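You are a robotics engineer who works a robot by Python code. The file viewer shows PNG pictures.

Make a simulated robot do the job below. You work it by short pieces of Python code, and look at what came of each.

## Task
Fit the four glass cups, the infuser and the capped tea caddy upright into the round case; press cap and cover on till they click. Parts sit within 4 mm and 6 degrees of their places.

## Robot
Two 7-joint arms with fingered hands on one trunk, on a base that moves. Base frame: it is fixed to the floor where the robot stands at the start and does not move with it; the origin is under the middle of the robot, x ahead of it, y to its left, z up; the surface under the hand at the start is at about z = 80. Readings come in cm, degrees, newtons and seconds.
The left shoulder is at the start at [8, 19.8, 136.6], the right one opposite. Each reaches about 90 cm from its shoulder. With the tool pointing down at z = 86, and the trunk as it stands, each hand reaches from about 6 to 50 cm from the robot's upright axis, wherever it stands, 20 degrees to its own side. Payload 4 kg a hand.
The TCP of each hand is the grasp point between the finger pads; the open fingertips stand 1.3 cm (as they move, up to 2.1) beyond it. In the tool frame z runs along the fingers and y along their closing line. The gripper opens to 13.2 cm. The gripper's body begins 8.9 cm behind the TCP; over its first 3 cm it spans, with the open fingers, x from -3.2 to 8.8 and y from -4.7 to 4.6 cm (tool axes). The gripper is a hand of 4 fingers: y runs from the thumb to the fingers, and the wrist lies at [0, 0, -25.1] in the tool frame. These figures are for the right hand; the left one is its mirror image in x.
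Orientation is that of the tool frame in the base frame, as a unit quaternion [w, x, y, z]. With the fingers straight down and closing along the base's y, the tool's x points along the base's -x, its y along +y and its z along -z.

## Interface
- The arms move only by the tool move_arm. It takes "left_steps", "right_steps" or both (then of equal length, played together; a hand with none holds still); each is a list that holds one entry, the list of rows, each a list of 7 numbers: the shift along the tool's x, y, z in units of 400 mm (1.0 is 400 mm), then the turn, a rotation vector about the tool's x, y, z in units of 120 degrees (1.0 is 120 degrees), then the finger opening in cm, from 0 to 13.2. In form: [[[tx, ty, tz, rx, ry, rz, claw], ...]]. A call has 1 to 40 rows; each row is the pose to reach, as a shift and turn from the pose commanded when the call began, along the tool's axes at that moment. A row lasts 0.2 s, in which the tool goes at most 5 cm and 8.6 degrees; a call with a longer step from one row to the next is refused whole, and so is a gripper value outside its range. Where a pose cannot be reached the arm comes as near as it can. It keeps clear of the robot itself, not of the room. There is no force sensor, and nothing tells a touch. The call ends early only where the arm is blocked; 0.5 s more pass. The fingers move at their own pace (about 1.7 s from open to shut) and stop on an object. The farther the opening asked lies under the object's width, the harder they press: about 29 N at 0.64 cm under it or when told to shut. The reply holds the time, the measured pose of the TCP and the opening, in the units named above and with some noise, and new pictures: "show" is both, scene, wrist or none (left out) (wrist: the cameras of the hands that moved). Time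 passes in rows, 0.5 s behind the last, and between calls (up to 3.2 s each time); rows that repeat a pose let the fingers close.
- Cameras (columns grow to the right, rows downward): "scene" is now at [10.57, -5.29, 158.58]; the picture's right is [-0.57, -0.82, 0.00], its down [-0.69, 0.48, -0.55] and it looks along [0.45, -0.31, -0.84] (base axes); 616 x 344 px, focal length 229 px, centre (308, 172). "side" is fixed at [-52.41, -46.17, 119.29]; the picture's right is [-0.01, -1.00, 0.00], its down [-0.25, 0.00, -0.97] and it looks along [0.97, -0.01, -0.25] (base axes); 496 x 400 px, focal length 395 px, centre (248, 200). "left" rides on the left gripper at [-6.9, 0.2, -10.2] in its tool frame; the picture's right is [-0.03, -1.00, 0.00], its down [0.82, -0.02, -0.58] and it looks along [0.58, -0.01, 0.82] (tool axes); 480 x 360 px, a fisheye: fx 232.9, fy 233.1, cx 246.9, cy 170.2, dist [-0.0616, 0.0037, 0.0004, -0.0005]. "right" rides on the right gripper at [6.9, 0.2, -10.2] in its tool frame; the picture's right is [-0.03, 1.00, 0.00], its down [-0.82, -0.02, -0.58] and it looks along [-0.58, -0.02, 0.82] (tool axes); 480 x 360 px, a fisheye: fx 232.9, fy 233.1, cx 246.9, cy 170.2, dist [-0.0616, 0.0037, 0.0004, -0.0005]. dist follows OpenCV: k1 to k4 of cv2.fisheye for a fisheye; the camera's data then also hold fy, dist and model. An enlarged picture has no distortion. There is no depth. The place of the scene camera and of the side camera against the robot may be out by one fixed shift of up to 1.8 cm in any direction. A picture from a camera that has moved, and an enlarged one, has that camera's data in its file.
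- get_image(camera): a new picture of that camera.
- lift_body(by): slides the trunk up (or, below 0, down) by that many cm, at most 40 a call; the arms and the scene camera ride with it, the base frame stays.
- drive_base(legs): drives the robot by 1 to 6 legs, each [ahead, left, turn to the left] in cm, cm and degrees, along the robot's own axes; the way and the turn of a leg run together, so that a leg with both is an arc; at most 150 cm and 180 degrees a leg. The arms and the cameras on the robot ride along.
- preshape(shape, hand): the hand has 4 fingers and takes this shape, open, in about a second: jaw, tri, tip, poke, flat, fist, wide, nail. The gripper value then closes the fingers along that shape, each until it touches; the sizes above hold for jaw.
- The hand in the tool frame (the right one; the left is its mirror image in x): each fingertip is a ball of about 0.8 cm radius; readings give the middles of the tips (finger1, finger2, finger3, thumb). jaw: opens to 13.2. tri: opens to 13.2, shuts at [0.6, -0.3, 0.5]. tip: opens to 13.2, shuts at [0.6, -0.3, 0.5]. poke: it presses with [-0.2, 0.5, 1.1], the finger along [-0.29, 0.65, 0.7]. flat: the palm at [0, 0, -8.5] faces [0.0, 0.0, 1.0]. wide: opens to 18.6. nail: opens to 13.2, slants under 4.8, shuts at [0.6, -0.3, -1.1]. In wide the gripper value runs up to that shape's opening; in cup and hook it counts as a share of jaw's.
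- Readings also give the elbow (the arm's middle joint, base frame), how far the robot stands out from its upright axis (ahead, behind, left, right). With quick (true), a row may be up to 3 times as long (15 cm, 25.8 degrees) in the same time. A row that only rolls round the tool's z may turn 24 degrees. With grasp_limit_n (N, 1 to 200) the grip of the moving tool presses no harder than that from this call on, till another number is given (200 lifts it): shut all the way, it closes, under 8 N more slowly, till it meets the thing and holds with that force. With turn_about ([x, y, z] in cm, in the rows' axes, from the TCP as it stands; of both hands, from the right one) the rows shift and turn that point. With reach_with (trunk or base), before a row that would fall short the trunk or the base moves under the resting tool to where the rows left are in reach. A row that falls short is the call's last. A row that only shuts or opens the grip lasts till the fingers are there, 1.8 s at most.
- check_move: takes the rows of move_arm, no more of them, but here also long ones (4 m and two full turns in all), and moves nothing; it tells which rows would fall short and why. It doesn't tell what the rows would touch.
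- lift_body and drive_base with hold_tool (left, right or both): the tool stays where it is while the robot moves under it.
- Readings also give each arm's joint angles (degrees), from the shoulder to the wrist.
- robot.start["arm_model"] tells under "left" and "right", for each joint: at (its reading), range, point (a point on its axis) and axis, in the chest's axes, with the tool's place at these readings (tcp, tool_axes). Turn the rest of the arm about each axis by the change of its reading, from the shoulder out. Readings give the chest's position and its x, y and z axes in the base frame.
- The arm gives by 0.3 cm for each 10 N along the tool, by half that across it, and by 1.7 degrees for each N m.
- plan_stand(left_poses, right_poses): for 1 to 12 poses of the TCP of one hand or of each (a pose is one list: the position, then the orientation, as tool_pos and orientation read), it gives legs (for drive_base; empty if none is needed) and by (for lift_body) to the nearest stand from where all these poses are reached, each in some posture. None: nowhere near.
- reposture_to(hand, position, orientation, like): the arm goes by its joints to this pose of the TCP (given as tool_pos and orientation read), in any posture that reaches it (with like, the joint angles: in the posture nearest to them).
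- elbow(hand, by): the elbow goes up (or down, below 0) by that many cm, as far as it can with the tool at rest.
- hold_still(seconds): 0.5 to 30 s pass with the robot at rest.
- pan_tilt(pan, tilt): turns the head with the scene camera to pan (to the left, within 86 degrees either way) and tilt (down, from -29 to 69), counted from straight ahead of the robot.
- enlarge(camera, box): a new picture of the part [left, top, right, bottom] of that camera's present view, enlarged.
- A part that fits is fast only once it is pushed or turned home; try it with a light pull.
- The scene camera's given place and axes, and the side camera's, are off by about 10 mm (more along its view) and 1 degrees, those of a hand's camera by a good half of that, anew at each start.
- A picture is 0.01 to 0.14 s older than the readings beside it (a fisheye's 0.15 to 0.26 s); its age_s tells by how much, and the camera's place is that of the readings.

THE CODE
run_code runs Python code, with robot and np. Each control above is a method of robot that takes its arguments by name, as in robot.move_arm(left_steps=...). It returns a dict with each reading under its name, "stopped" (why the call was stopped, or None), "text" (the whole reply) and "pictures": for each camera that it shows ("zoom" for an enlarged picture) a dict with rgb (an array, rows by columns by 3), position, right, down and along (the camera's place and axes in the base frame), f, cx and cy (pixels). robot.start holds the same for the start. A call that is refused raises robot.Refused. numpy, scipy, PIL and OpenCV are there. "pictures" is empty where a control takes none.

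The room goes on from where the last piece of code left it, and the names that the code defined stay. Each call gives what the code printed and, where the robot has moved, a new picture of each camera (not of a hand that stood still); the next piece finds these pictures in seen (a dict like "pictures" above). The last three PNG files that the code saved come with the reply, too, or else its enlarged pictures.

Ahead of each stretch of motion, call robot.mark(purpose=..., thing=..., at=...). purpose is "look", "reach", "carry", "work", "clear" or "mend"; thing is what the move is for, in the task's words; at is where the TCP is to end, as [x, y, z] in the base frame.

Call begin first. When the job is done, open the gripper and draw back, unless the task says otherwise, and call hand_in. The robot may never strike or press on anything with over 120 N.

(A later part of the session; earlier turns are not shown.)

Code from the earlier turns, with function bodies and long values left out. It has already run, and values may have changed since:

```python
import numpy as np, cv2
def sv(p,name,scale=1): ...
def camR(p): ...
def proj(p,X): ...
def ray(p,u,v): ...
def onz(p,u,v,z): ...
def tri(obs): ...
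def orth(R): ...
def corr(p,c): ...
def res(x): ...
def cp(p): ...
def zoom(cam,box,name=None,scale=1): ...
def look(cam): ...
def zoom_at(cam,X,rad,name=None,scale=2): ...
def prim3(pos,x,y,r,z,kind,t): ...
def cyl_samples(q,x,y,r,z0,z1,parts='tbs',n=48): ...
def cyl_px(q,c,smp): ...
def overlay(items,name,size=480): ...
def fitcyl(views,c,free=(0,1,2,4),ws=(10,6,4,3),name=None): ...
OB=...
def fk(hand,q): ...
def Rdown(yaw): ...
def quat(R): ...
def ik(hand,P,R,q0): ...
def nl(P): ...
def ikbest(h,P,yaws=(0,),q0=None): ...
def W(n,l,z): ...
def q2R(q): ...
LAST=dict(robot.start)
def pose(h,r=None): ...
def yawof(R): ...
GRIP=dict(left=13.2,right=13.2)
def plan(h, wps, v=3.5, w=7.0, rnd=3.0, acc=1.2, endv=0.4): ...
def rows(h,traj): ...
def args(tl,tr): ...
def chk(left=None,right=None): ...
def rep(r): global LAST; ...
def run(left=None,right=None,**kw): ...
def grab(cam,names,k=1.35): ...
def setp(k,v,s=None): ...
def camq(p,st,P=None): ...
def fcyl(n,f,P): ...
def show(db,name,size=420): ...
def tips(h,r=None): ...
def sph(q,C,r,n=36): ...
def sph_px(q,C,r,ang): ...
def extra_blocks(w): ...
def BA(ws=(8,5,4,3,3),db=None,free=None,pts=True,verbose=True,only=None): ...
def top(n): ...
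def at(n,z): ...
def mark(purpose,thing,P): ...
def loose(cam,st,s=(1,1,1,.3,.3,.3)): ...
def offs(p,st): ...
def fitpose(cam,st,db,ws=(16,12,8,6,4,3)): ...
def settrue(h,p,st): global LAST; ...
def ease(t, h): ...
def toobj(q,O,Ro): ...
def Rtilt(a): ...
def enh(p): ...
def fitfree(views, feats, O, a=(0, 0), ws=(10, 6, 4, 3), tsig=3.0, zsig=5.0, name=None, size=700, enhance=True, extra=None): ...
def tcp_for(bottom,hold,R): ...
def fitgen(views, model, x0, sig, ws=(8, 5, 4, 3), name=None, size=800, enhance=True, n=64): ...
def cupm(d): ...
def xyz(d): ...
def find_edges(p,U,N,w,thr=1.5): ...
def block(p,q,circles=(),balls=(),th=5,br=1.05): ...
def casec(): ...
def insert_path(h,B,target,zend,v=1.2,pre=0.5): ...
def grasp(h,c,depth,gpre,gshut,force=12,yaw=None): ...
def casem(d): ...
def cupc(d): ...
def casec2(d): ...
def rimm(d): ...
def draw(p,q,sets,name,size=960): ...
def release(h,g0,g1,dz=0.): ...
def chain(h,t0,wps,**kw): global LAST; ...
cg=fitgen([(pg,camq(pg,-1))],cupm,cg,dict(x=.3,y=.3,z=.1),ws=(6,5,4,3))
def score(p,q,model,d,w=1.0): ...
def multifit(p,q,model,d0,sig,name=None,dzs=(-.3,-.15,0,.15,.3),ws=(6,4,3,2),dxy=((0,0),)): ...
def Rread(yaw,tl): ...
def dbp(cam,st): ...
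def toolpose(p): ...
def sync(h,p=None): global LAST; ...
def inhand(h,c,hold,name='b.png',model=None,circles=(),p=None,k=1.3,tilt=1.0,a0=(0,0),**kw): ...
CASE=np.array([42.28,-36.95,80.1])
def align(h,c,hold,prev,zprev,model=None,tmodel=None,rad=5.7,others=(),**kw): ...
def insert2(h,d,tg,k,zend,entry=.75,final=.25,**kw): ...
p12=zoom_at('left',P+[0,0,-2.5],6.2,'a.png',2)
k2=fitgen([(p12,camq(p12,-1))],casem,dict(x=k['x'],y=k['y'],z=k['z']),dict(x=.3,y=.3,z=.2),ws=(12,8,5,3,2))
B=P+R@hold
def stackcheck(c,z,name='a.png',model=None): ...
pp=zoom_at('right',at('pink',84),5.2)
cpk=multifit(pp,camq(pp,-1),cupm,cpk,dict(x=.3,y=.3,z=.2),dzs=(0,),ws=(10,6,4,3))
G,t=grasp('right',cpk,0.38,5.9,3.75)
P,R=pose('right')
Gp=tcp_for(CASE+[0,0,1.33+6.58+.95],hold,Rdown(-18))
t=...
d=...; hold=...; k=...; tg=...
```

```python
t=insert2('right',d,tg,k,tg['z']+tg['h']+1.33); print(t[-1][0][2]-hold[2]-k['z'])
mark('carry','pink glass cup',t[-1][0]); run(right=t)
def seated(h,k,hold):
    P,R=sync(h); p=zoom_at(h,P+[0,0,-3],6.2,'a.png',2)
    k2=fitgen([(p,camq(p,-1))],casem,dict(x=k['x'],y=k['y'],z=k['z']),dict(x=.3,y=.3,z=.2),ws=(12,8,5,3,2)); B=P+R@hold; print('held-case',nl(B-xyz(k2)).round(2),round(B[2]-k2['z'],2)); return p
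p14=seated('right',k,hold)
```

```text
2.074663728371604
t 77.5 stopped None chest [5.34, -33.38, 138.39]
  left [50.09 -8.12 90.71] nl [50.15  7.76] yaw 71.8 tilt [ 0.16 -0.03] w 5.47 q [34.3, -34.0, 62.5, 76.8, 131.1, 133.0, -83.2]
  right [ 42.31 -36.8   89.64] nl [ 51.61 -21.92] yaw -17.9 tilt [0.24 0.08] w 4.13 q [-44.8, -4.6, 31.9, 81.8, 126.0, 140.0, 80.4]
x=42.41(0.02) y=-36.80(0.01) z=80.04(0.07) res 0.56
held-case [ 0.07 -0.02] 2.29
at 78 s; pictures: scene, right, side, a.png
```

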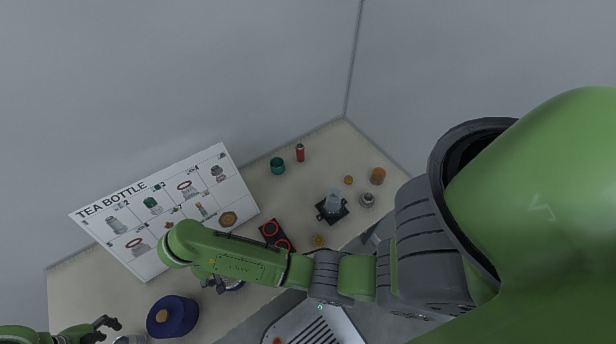

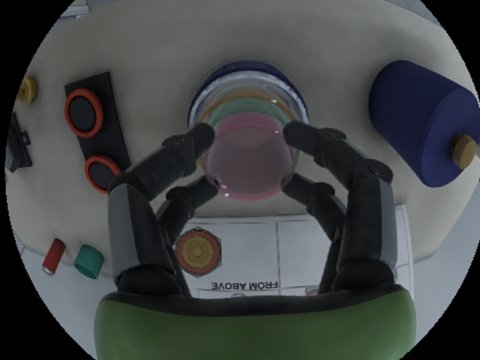

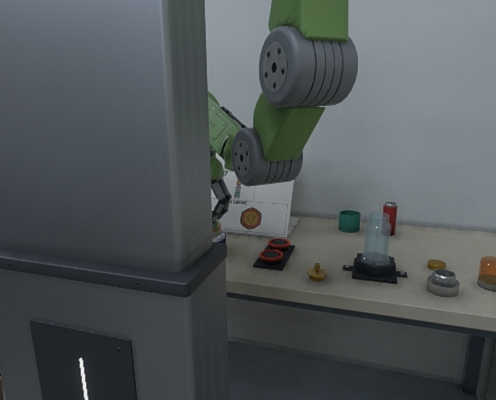

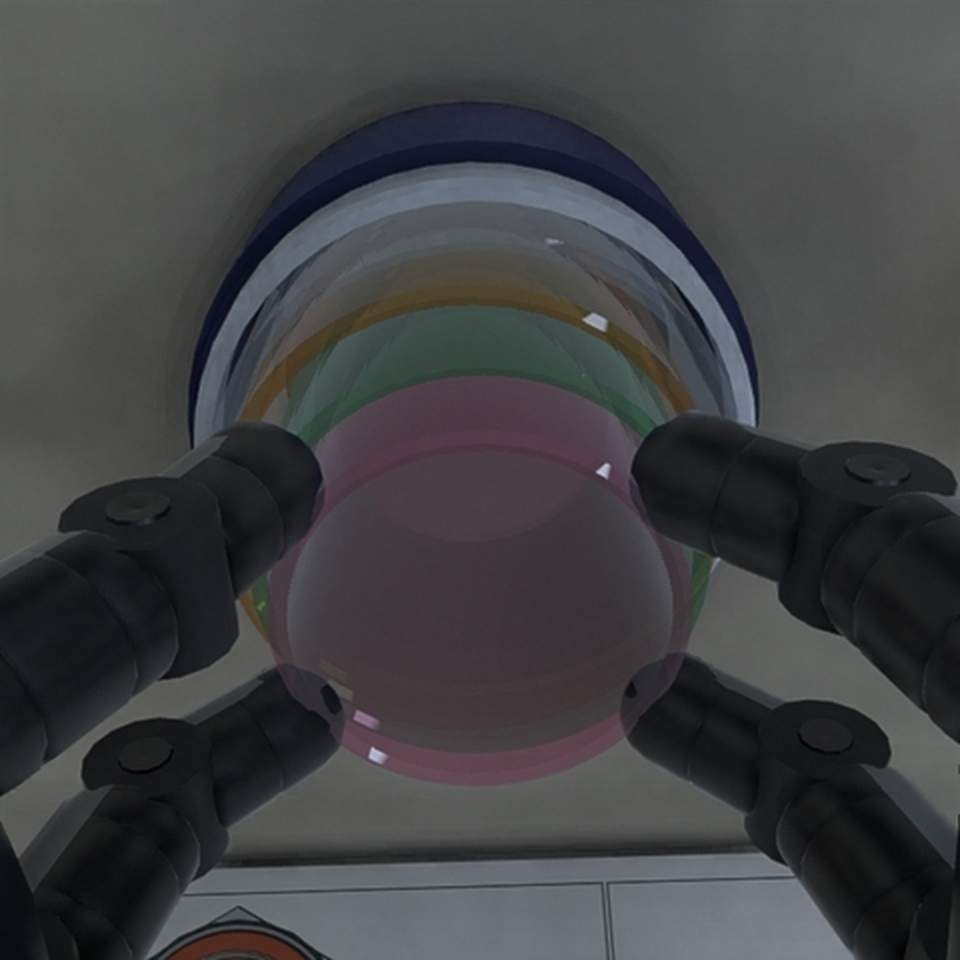

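```python
P,R=pose('right'); G=at('cap',84.6)
t=chain('right',release('right',4.3,5.8),[(P+[0,0,6],-18,5.8),(W(60,-55,96.5),-18,5),(W(59,-74,95),-18,4.5),(G+[0,0,5],-18,4.5),(G,-18,4.5)],rnd=3.0,v=4)
t=ease(t,'right')
for p,_,_ in t: print(nl(p).round(1),p[2].round(1),end='; ')
if chk(right=t):
    mark('clear','pink glass cup',G); run(right=t); print(LAST['right_elbow'])
    stackcheck(cpk,1.74)
    pcap=zoom_at('right',at('cap',81),3.2,'b.png',2)
```

```text
[ 51.7 -21.9] 89.5; [ 51.7 -21.9] 89.5; [ 51.7 -21.9] 89.5; [ 51.7 -21.9] 90.7; [ 51.7 -22. ] 93.1; [ 52.  -23.4] 95.2; [ 52.9 -26.9] 95.7; [ 53.9 -30.8] 95.8; [ 54.9 -34.7] 95.9; [ 55.9 -38.6] 96.0; [ 56.8 -42.4] 96.1; [ 57.8 -46.3] 96.2; [ 58.8 -50.2] 96.4; [ 59.6 -54.1] 96.4; [ 59.8 -58. ] 96.3; [ 59.6 -62. ] 95.9; [ 59.4 -66. ] 95.6; [ 59.2 -69.8] 95.3; [ 58.9 -72.9] 94.6; [ 58.4 -74.6] 92.8; [ 57.8 -75.2] 90.4; [ 57.6 -75.5] 88.3; [ 57.5 -75.6] 86.6; [ 57.5 -75.6] 85.3; [ 57.5 -75.6] 84.7; [ 57.5 -75.6] 84.6; [ 57.5 -75.6] 84.6; 0 27 rows: every row is in reach
t 83.7 stopped None chest [5.38, -33.51, 138.27]
  left [50.02 -8.2  90.75] nl [50.11  7.66] yaw 71.8 tilt [0.25 0.04] w 5.47 q [34.4, -34.1, 62.6, 76.9, 131.1, 133.0, -83.3]
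  right [ 30.78 -89.77  84.59] nl [ 57.01 -75.86] yaw -18.3 tilt [0. 0.] w 4.54 q [37.3, -2.3, 37.0, 62.3, 139.3, 119.7, 12.0]
[13.14, -64.24, 109.75]
x=42.18(0.02) y=-37.09(0.01) z=80.10(0.02) res 0.75
[(np.float64(0.54), np.float64(81.84)), (np.float64(0.54), np.float64(81.84)), (np.float64(0.54), np.float64(81.84)), (np.float64(0.22), np.float64(81.84)), (np.float64(0.2), np.float64(81.84))]
x=42.37(0.02) y=-37.01(0.02) z=81.84(0.03) res 0.24
top-case [0.15 0.14] 1.74
at 84 s; pictures: scene, right, side, a.png, b.png
```

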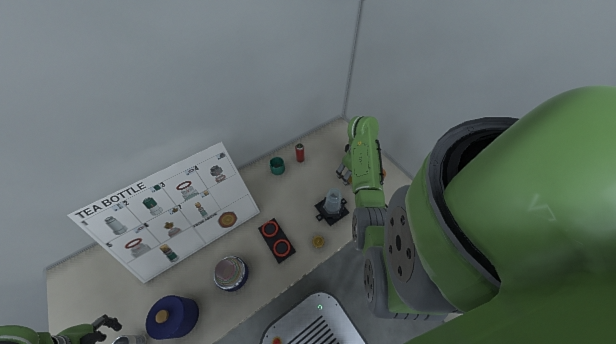

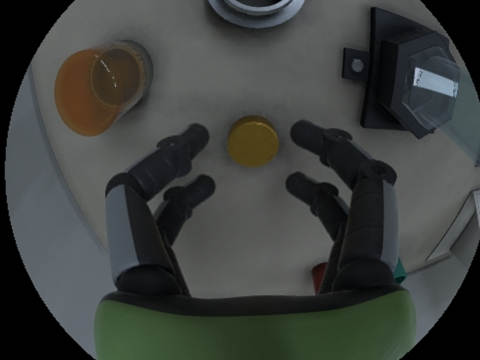

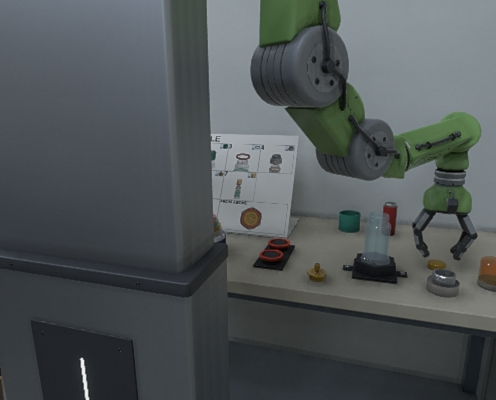

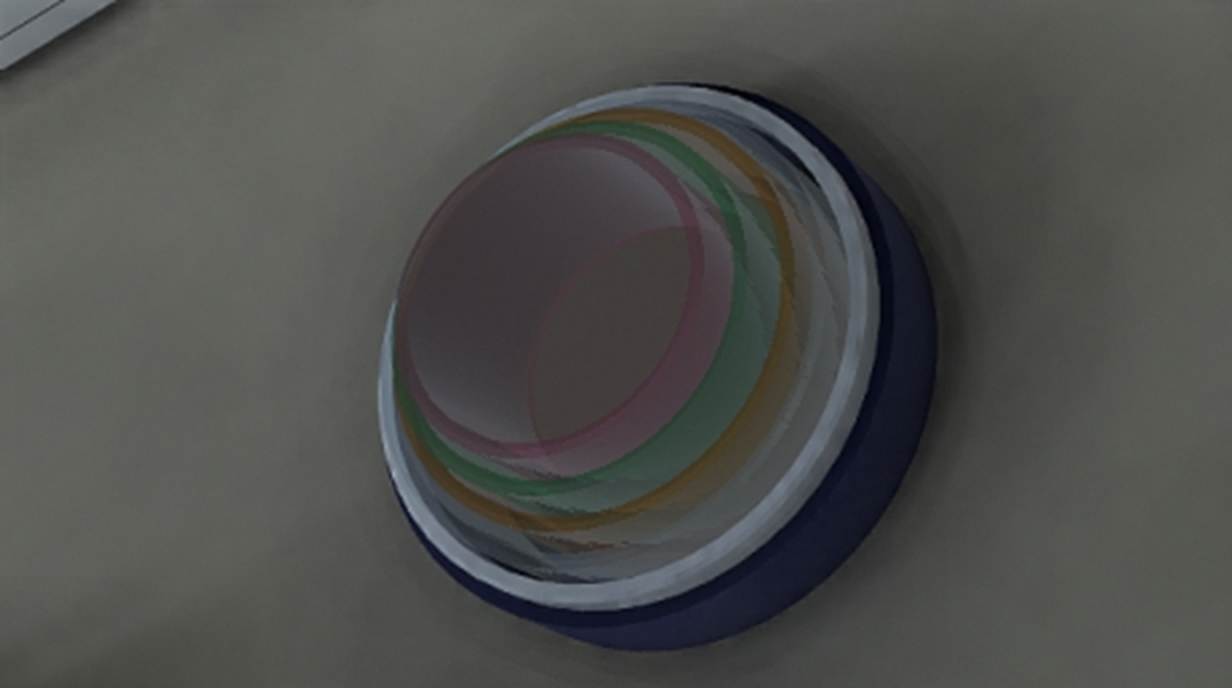

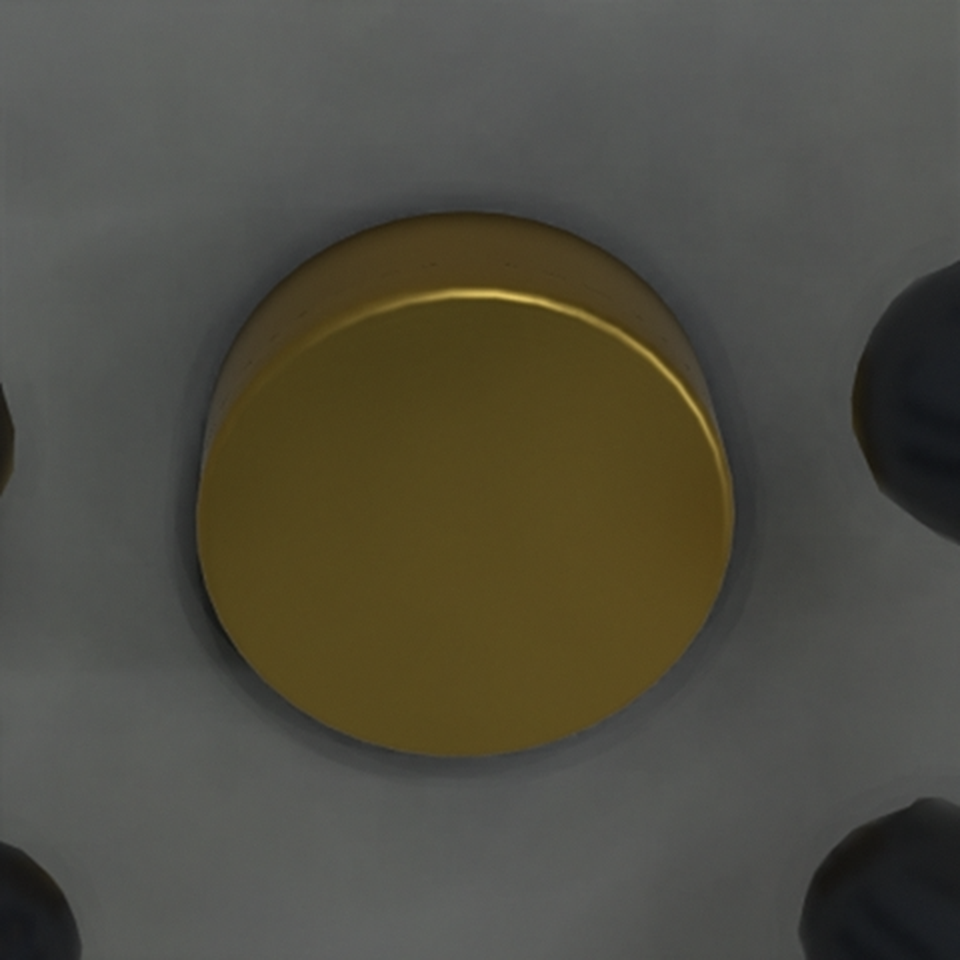

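```python
def infm(d): return [(d['r'],0,d['h'],'ts'),(d['ri'],0,d['h'],'f'),(d['r'],0,d['hb'],'n'),(d['rb'],0,d['h'],'b')]
sync('left'); pi=zoom_at('left',at('inf',85),4.8)
ci=multifit(pi,camq(pi,-1),infm,dict(x=OB['inf'][0],y=OB['inf'][1],z=80.12,r=2.31,ri=2.05,h=7.6,hb=5.15,rb=2.25),dict(x=.3,y=.3,z=.1,r=.02,ri=.1,h=.08,hb=.3,rb=.1),ws=(12,8,5,3,2),dzs=(0,),dxy=((0,0),(.12,0),(-.12,0),(0,.12),(0,-.12)),name='a.png')
print(pose('left')[0])
```

```text
[(np.float64(0.73), np.float64(80.18)), (np.float64(0.72), np.float64(80.18)), (np.float64(0.65), np.float64(80.17)), (np.float64(0.62), np.float64(80.17)), (np.float64(0.29), np.float64(80.12))]
x=50.33(0.01) y=-8.41(0.04) z=80.18(0.08) r=2.33(0.01) ri=2.07(0.02) h=7.64(0.06) hb=5.06(0.10) rb=2.22(0.03) res 0.22
[50.22970133 -8.23594518 90.82592493]
at 84 s; pictures: a.png
```

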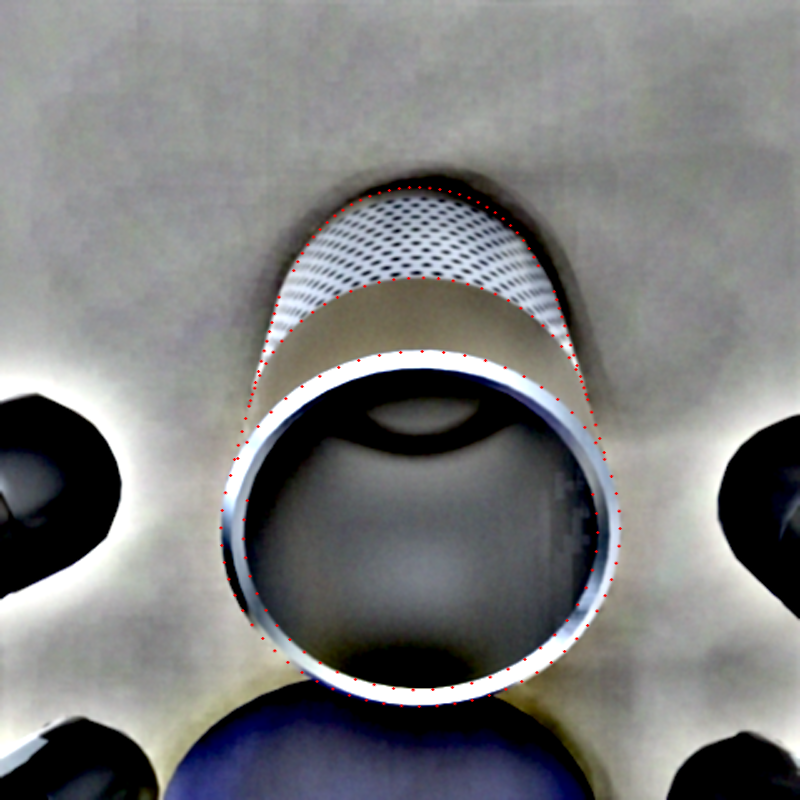

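```python
G,t=grasp('left',ci,0.38,4.9,2.6)
mark('reach','infuser',G); run(left=t,grasp_limit_n=12); print(LAST['left_fingertips'])
d,hold,_=inhand('left',ci,[0,-.05,ci['h']+.12],model=infm,dzs=(-.15,0,.15),dxy=((0,0),(.12,0),(-.12,0),(0,.12),(0,-.12)),name='c.png')
P,R=pose('left'); Gi=tcp_for(CASE+[.1,.05,1.74+7.11+.95],hold,Rdown(72))
t=ease(plan('left',[(P+[0,0,6],72,None),(W(56.5,6,100.5),72,None),(W(57.5,-9,101),72,None),(Gi+[0,0,3.3],72,None),(Gi,72,None)],rnd=3.0,v=3.5),'left')
for p,_,_ in t: print(nl(p).round(1),p[2].round(1),end='; ')
if .25<ci['h']-hold[2]+.5<.6 and chk(left=t):
    mark('carry','infuser',Gi-[0,0,7.2]); run(left=t)
    k,d,tg,hold,p15=align('left',ci,hold,cpk,1.74,model=infm,rad=5.3)
```

```text
t 86.0 stopped None chest [5.38, -33.51, 138.27]
  left [50.22 -8.33 87.78] nl [50.34  7.6 ] yaw 71.8 tilt [0.19 0.13] w 3.14 q [34.1, -31.9, 57.0, 76.6, 135.0, 126.9, -79.0]
  right [ 30.77 -89.77  84.6 ] nl [ 57.   -75.87] yaw -18.3 tilt [ 0.11 -0.02] w 4.54 q [37.3, -2.4, 37.1, 62.3, 139.3, 119.7, 12.0]
[[-1.84, 2.29, 0.38], [1.8, 2.16, 0.32], [1.82, -2.28, 0.55], [-1.94, -2.3, 0.56]]
[(np.float64(0.41), np.float64(80.03)), (np.float64(0.41), np.float64(80.04)), (np.float64(0.41), np.float64(80.04)), (np.float64(0.41), np.float64(80.03)), (np.float64(0.41), np.float64(80.02)), (np.float64(0.41), np.float64(80.03))]
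x=50.24(0.04) y=-8.50(0.04) z=80.03(0.05) ax=0.00(0.31) ay=0.07(0.33) res 0.27
hold [ 0.09 -0.06  7.79] tilt nl [-0.02  0.06] depth 0.35
[50.3  7.5] 89.0; [50.4  7.5] 91.4; [51.3  7.3] 94.5; [53.4  6.8] 97.1; [55.5  5.9] 99.4; [56.6  3.7] 100.5; [56.9  0.2] 100.7; [57.1 -3.2] 100.8; [57.3 -6.7] 100.9; [ 56.9 -10. ] 101.0; [ 55.6 -13.2] 101.0; [ 54.3 -16.1] 101.0; [ 53.1 -18.6] 101.0; [ 52.3 -20.5] 100.7; [ 51.9 -21.5] 99.9; [ 51.7 -21.9] 99.0; [ 51.7 -21.9] 98.1; [ 51.7 -21.9] 97.8; [ 51.7 -21.9] 97.7; [ 51.7 -21.9] 97.7; 20 0 rows: every row is in reach
t 90.8 stopped None chest [5.52, -33.57, 138.5]
  left [ 42.48 -36.72  97.7 ] nl [ 51.75 -21.8 ] yaw 72.4 tilt [0.21 0.3 ] w 3.02 q [-22.1, -41.8, 75.2, 80.2, 118.0, 149.9, -39.2]
  right [ 30.76 -89.81  84.58] nl [ 57.01 -75.91] yaw -18.3 tilt [ 0.11 -0.02] w 4.54 q [37.3, -0.7, 33.1, 65.1, 138.9, 120.4, 11.6]
[(np.float64(0.62), np.float64(80.14))]
x=42.41(0.01) y=-36.98(0.01) z=80.15(0.07) res 0.45
[(np.float64(0.37), np.float64(90.01)), (np.float64(0.37), np.float64(90.0)), (np.float64(0.23), np.float64(89.57))]
x=42.53(0.02) y=-36.80(0.02) z=90.01(0.04) ax=0.21(0.22) ay=-0.80(0.21) res 0.26
hold [ 0.01 -0.03  7.66] tilt nl [ 0.45 -0.7 ] depth 0.48
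[(np.float64(0.4), np.float64(81.9)), (np.float64(0.4), np.float64(81.89)), (np.float64(0.39), np.float64(81.9)), (np.float64(0.39), np.float64(81.9)), (np.float64(0.36), np.float64(81.89))]
x=42.43(0.02) y=-36.99(0.02) z=81.90(0.06) res 0.42
held-case [0.05 0.21] rim-case [0.02 0.  ] 1.75 gap 0.99
at 91 s; pictures: scene, left, side, c.png, a.png, b.png
```

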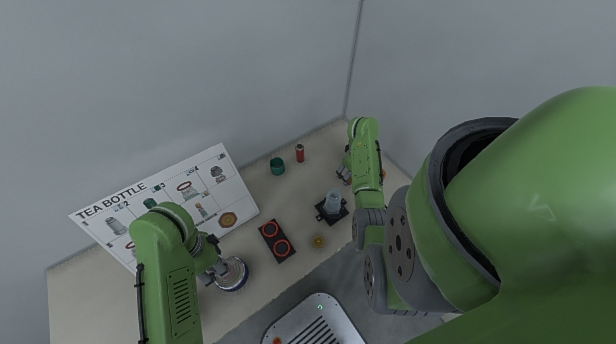

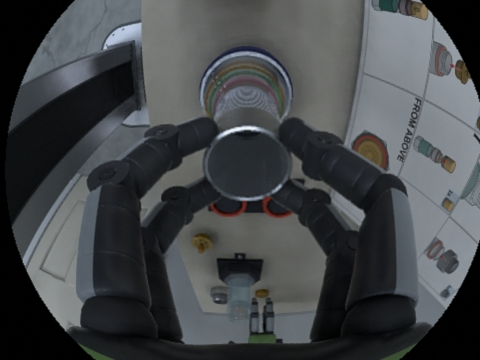

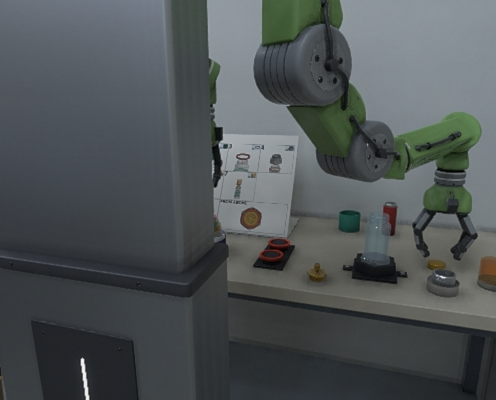

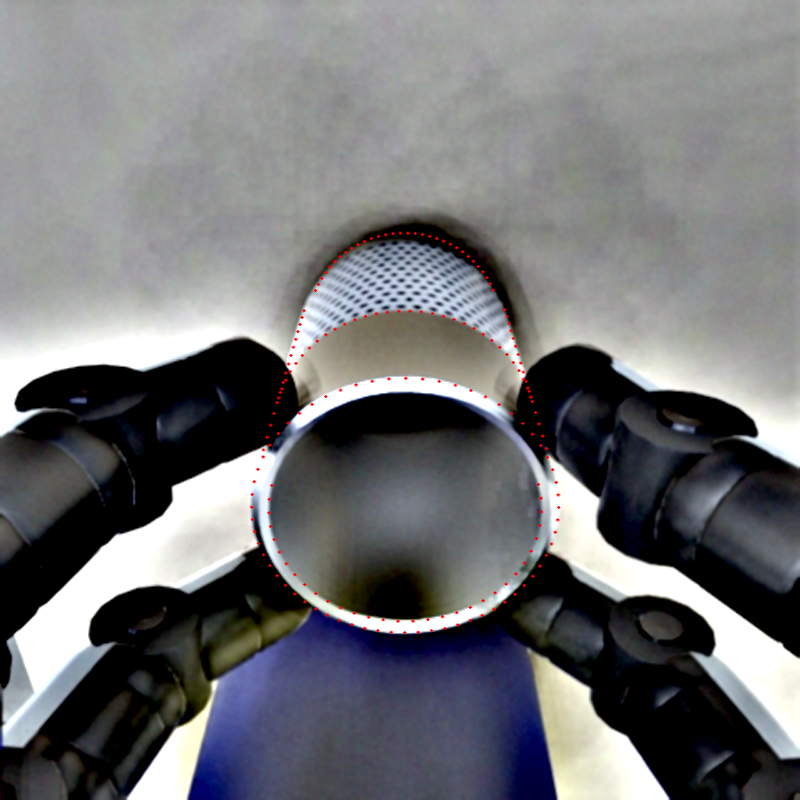

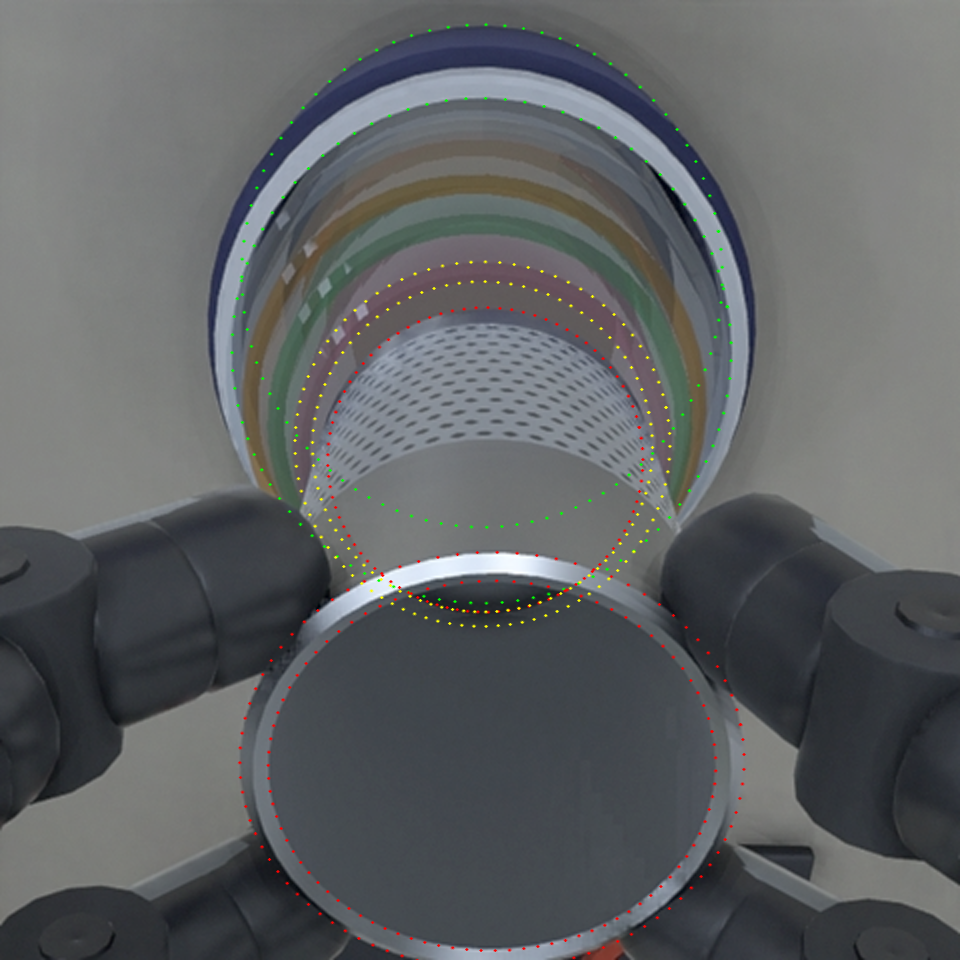

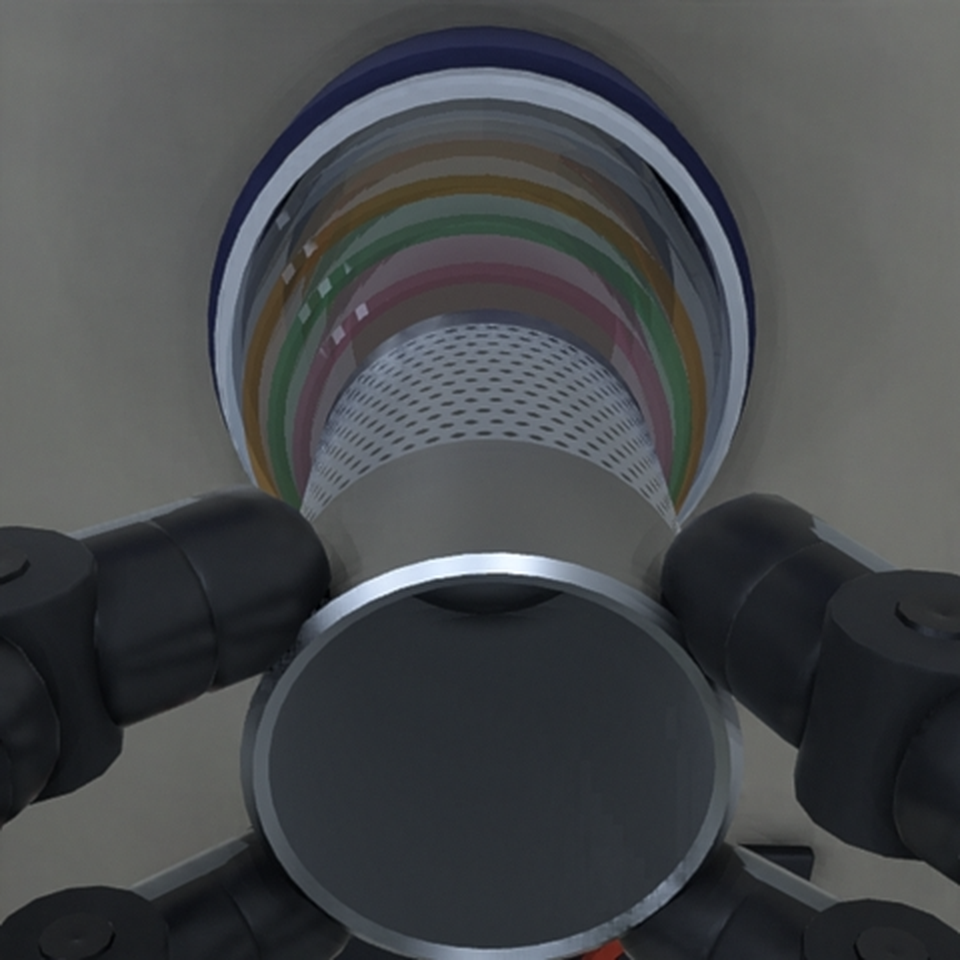

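```python
t=insert2('left',d,tg,k,tg['z']+tg['h']+1.38); 
tl=np.radians([d['ax'],d['ay']]); z0=pose('left')[0][2]
t=[(p-np.r_[tl*max(0,z0-p[2]-1)*.5,0],R,g) for p,R,g in t]; print(t[-1][0][2]-hold[2]-k['z'])
mark('carry','infuser',t[-1][0]); run(left=t)
p16=seated('left',k,hold)
```

```text
2.5875854169606356
t 93.7 stopped None chest [5.47, -33.57, 138.5]
  left [ 42.28 -37.04  90.63] nl [ 51.66 -22.16] yaw 72.3 tilt [0.19 0.14] w 3.1 q [-22.3, -34.9, 57.2, 84.3, 129.3, 135.2, -27.7]
  right [ 30.74 -89.81  84.58] nl [ 56.99 -75.92] yaw -18.3 tilt [ 0.11 -0.02] w 4.54 q [37.3, -0.7, 33.0, 65.1, 138.9, 120.3, 11.6]
x=42.35(0.02) y=-37.06(0.01) z=80.11(0.07) res 0.59
held-case [-0.04  0.05] 2.93
at 94 s; pictures: scene, left, side, a.png
```

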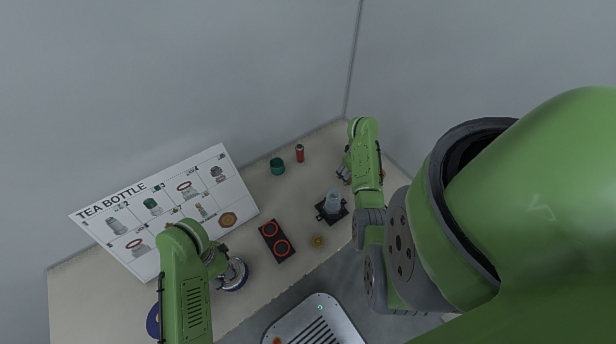

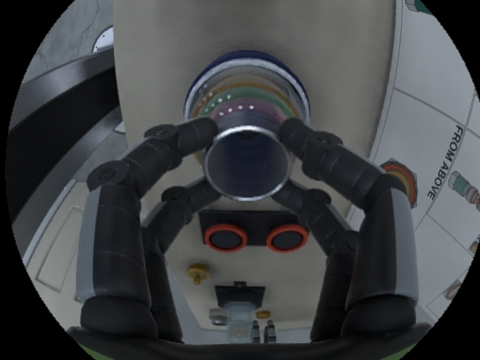

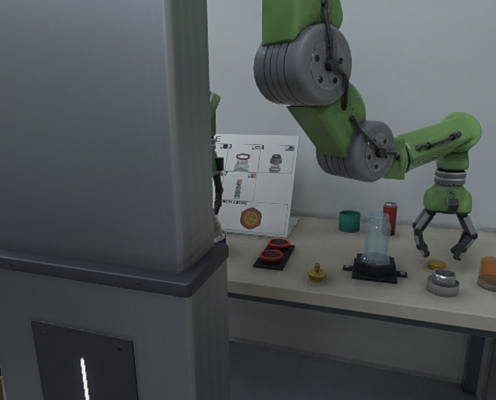

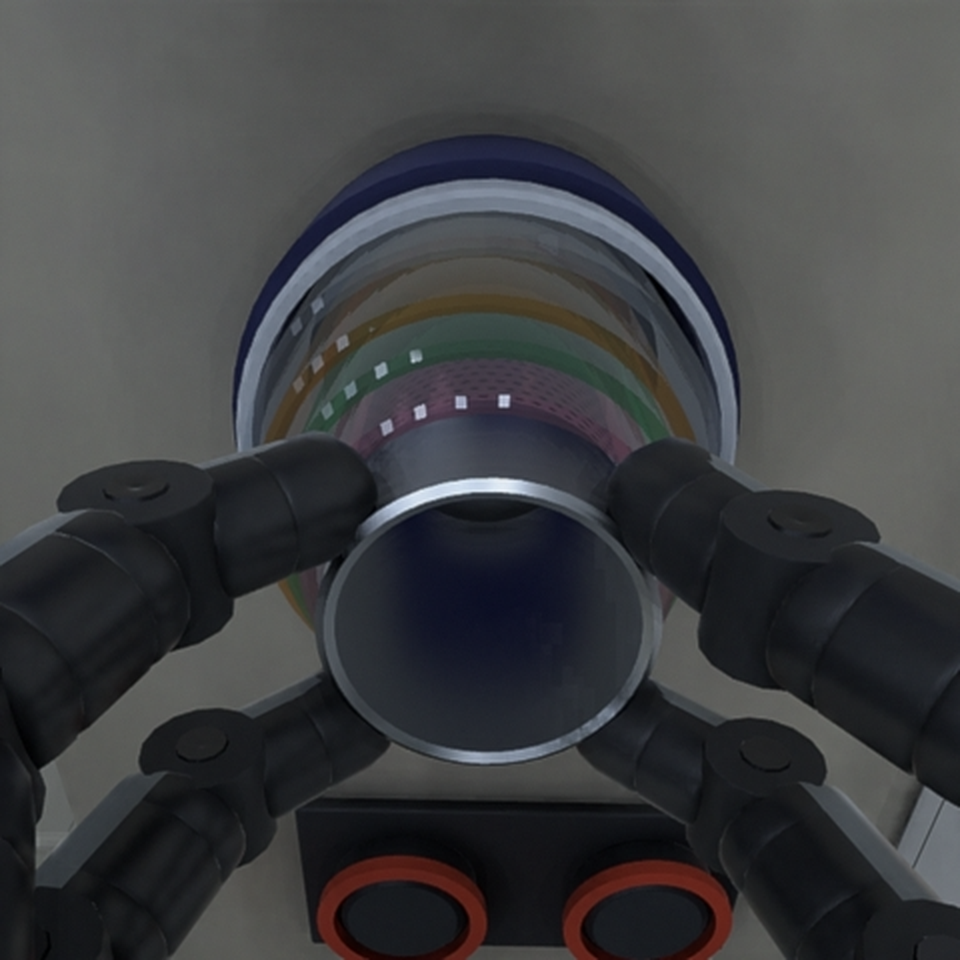

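```python
print(LAST['left_fingertips'])
P,R=pose('left'); mark('carry','infuser',P-[0,0,.25])
run(left=[(P-[0,0,.25],R,GRIP['left'])]*2); print(LAST['left_fingertips'])
p16=seated('left',k,hold)
```

```text
[[-1.73, 2.22, 0.4], [1.76, 2.06, 0.36], [1.89, -2.03, 0.41], [-1.75, -2.2, 0.44]]
t 94.6 stopped None chest [5.21, -33.44, 138.51]
  left [ 42.36 -36.97  90.52] nl [ 51.71 -22.07] yaw 72.4 tilt [ 0.48 -0.07] w 3.18 q [-22.3, -34.6, 56.8, 84.3, 129.6, 134.8, -27.4]
  right [ 30.73 -89.8   84.58] nl [ 56.98 -75.91] yaw -18.3 tilt [ 0.11 -0.02] w 4.54 q [37.3, -0.6, 33.0, 65.0, 138.9, 120.3, 11.7]
[[-1.73, 2.22, 0.4], [1.76, 2.06, 0.36], [1.87, -2.0, 0.38], [-1.89, -2.12, 0.44]]
x=42.45(0.02) y=-37.10(0.01) z=80.06(0.07) res 0.44
held-case [0.02 0.01] 2.79
at 95 s; pictures: scene, side, a.png
```

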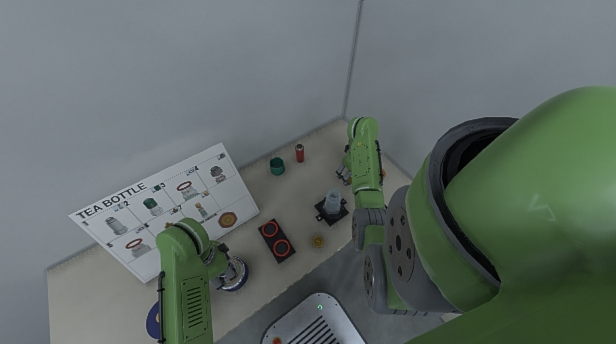

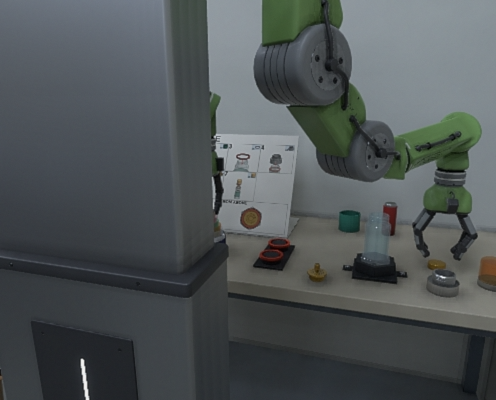

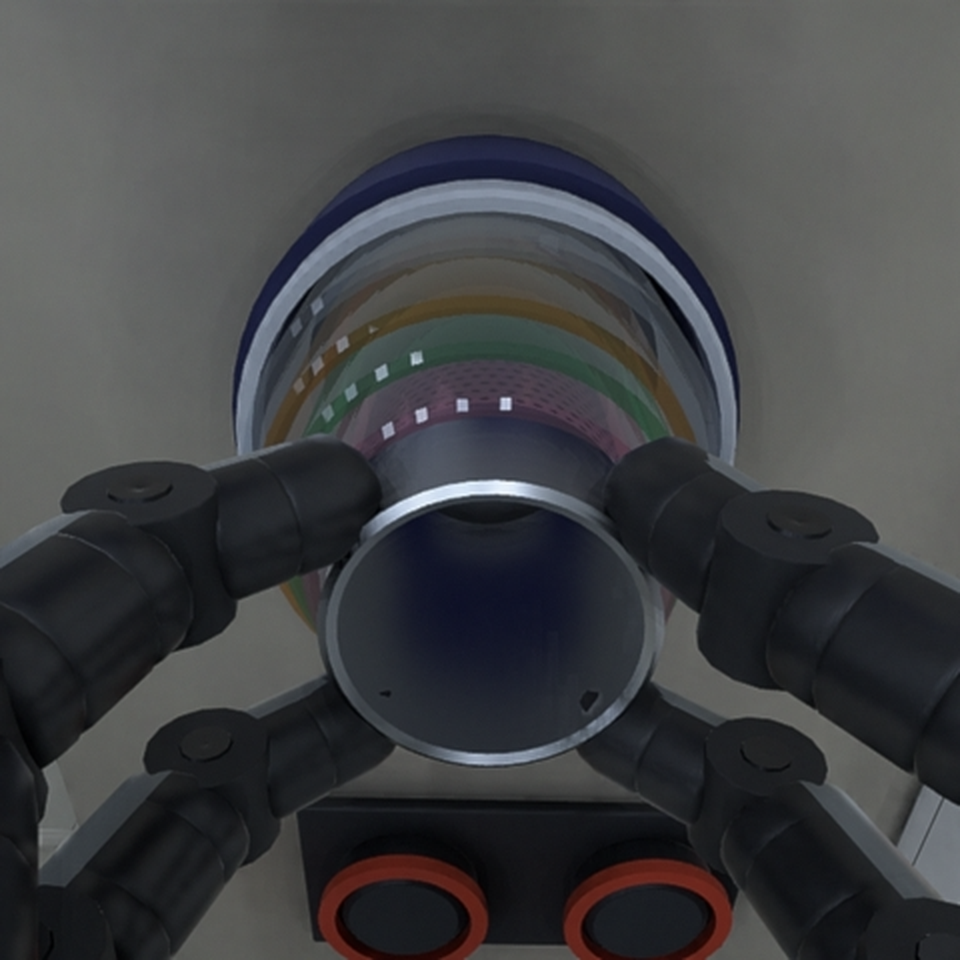

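```python
sl=LAST; P,R=sync('right')
pz=zoom_at('side',P-[0,0,1.5],4.5); q=camq(pz,-1)
overlay([(pz,[(sph(q,C,.8,24),(255,255,0)) for C in tips('right')]+[(cyl_px(q,OB['cap'],cyl_samples(q,*OB['cap']))[0],(255,0,0))])],'a.png',1100)
print(LAST['right_fingertips'],P)
```

```text
[[1.8, 3.1, 0.44], [-1.75, 3.12, 0.5], [-1.77, -3.11, 0.51], [1.85, -3.11, 0.49]] [ 30.81569195 -89.74304811  84.57953723]
at 95 s; pictures: a.png
```

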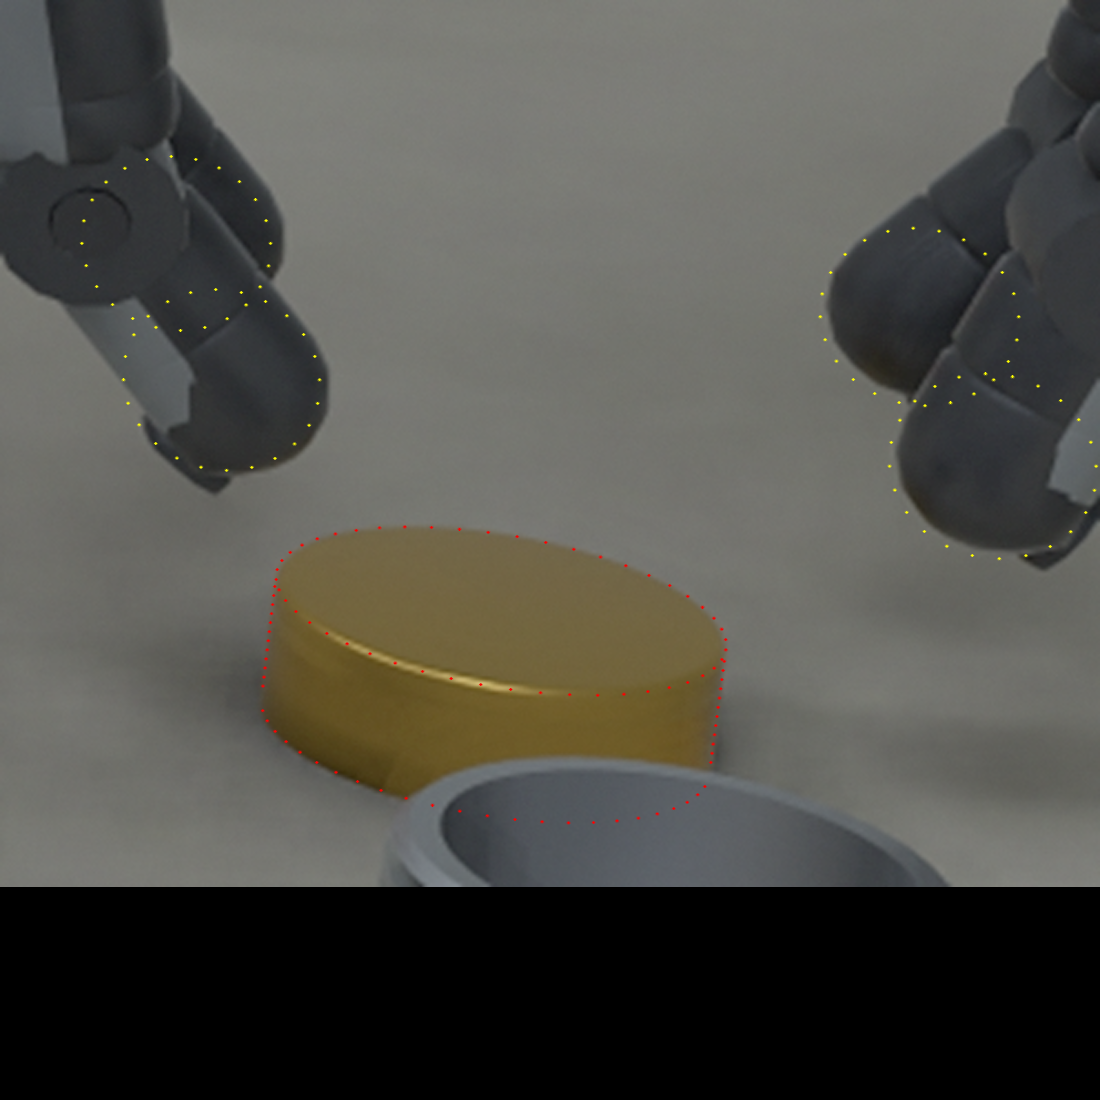

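```python
P,R=pose('left')
for nm,yaw in (('L',72),):
    t=plan('left',[(P+[0,0,6],72,8),(at('cover',96),72,12),(at('cover',88.5),72,12),(at('cover',102.5),72,12),(at('case',102.5),72,12),(at('case',92),72,12)],v=4.5); print(robot.check_move(**args(t,None))['text'].split('\n')[0])
tl=plan('left',[(P+[0,0,6],72,8),(W(56,-9,97),72,8),(W(54,20,97),72,8)],v=4.5)
tr=plan('right',[(at('cap',97),-18,5),(at('case',97),-18,5),(at('cover',96),-18,12),(at('cover',88.5),-18,12),(at('cover',102.5),-18,12),(at('case',102.5),-18,12),(at('case',92),-18,12)],v=4.9,acc=2.5)
print(len(tr)); print(robot.check_move(**args(tl,tr))['text'].split('\n')[0])
```

```text
left hand would fall short: row 11, 12, 13, 14, 15, 16, 17, 18, 19 (row 11: the arm would meet the robot's body; short by 3.2 cm and 0.0 degrees; another posture of the arm reaches the last pose; with reach_with the robot looks for a place from which the rows are in reach)
30
every row is in reach
at 95 s; pictures: scene, side
```

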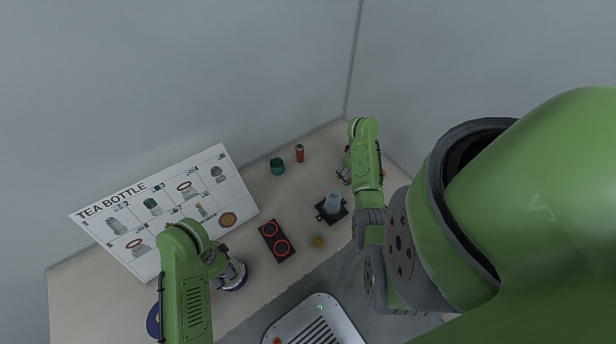

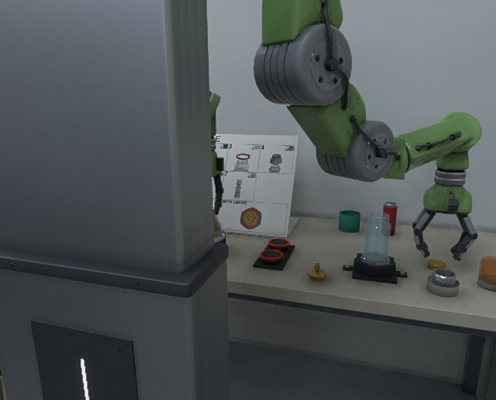

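```python
P,R=pose('left'); G=W(54,20,96)
t=chain('left',release('left',3.4,4.9),[(P+[0,0,5.5],72,5.2),(W(56.5,-9,97),72,8),(G,72,10)],rnd=3.0,v=4)
for p,_,_ in t: print(nl(p).round(1),p[2].round(1),end='; ')
if chk(left=t):
    mark('clear','infuser',G); run(left=t)
    stackcheck(ci,2.16,model=lambda d:[(d['r'],0,d['h'],'t'),(d['ri'],0,d['h'],'t')])
    pl=zoom_at('left',CASE+[0,0,6],8,'b.png',2)
    sync('right'); pcap=zoom_at('right',at('cap',81),3.2)
    def capm(d): return [(d['r'],0,d['h'],'fsb'),(d['rt'],0,d['h'],'n')]
    cc=multifit(pcap,camq(pcap,-1),capm,dict(x=OB['cap'][0],y=OB['cap'][1],z=80.12,r=1.86,h=1.25,rt=1.78),dict(x=.3,y=.3,z=.1,r=.015,h=.1,rt=.1),ws=(12,8,5,3,2),dzs=(0,),name='c.png'); print(pose('right')[0])
```

```text
[ 51.8 -22.2] 90.5; [ 51.8 -22.2] 90.5; [ 51.8 -22.2] 90.5; [ 51.8 -22.2] 91.7; [ 51.8 -22. ] 94.0; [ 52.4 -20.4] 95.9; [ 53.7 -16.9] 96.4; [ 55.  -13.1] 96.7; [56.1 -9.3] 96.9; [56.2 -5.4] 96.9; [55.8 -1.5] 96.7; [55.5  2.5] 96.6; [55.2  6.2] 96.5; [54.9  9.5] 96.4; [54.7 12.4] 96.3; [54.4 14.9] 96.2; [54.3 16.9] 96.1; [54.1 18.4] 96.1; [54.  19.5] 96.0; [54. 20.] 96.0; 20 0 rows: every row is in reach
t 100.4 stopped None chest [5.55, -33.39, 138.68]
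  left [57.58  2.43 95.6 ] nl [54.01 20.1 ] yaw 71.9 tilt [-0.39  0.14] w 9.92 q [45.1, -11.7, 70.1, 46.5, 130.6, 133.1, -94.1]
  right [ 30.79 -89.74  84.62] nl [ 57.01 -75.83] yaw -18.3 tilt [-0.02 -0.11] w 4.54 q [37.4, 0.0, 31.3, 66.4, 138.7, 120.7, 11.4]
x=42.18(0.02) y=-37.10(0.01) z=80.10(0.02) res 0.74
[(np.float64(0.58), np.float64(82.26)), (np.float64(0.57), np.float64(82.26)), (np.float64(0.24), np.float64(82.26)), (np.float64(0.24), np.float64(82.26)), (np.float64(0.23), np.float64(82.26))]
x=42.41(0.02) y=-36.97(0.02) z=82.26(0.03) res 0.22
top-case [0.18 0.2 ] 2.16
[(np.float64(0.84), np.float64(80.12))]
x=31.44(0.04) y=-89.59(0.01) z=80.13(0.08) r=1.86(0.01) h=1.23(0.05) rt=1.81(0.02) res 0.12
[ 30.96361107 -89.7012554   84.62008187]
at 100 s; pictures: scene, left, side, a.png, b.png, c.png
```

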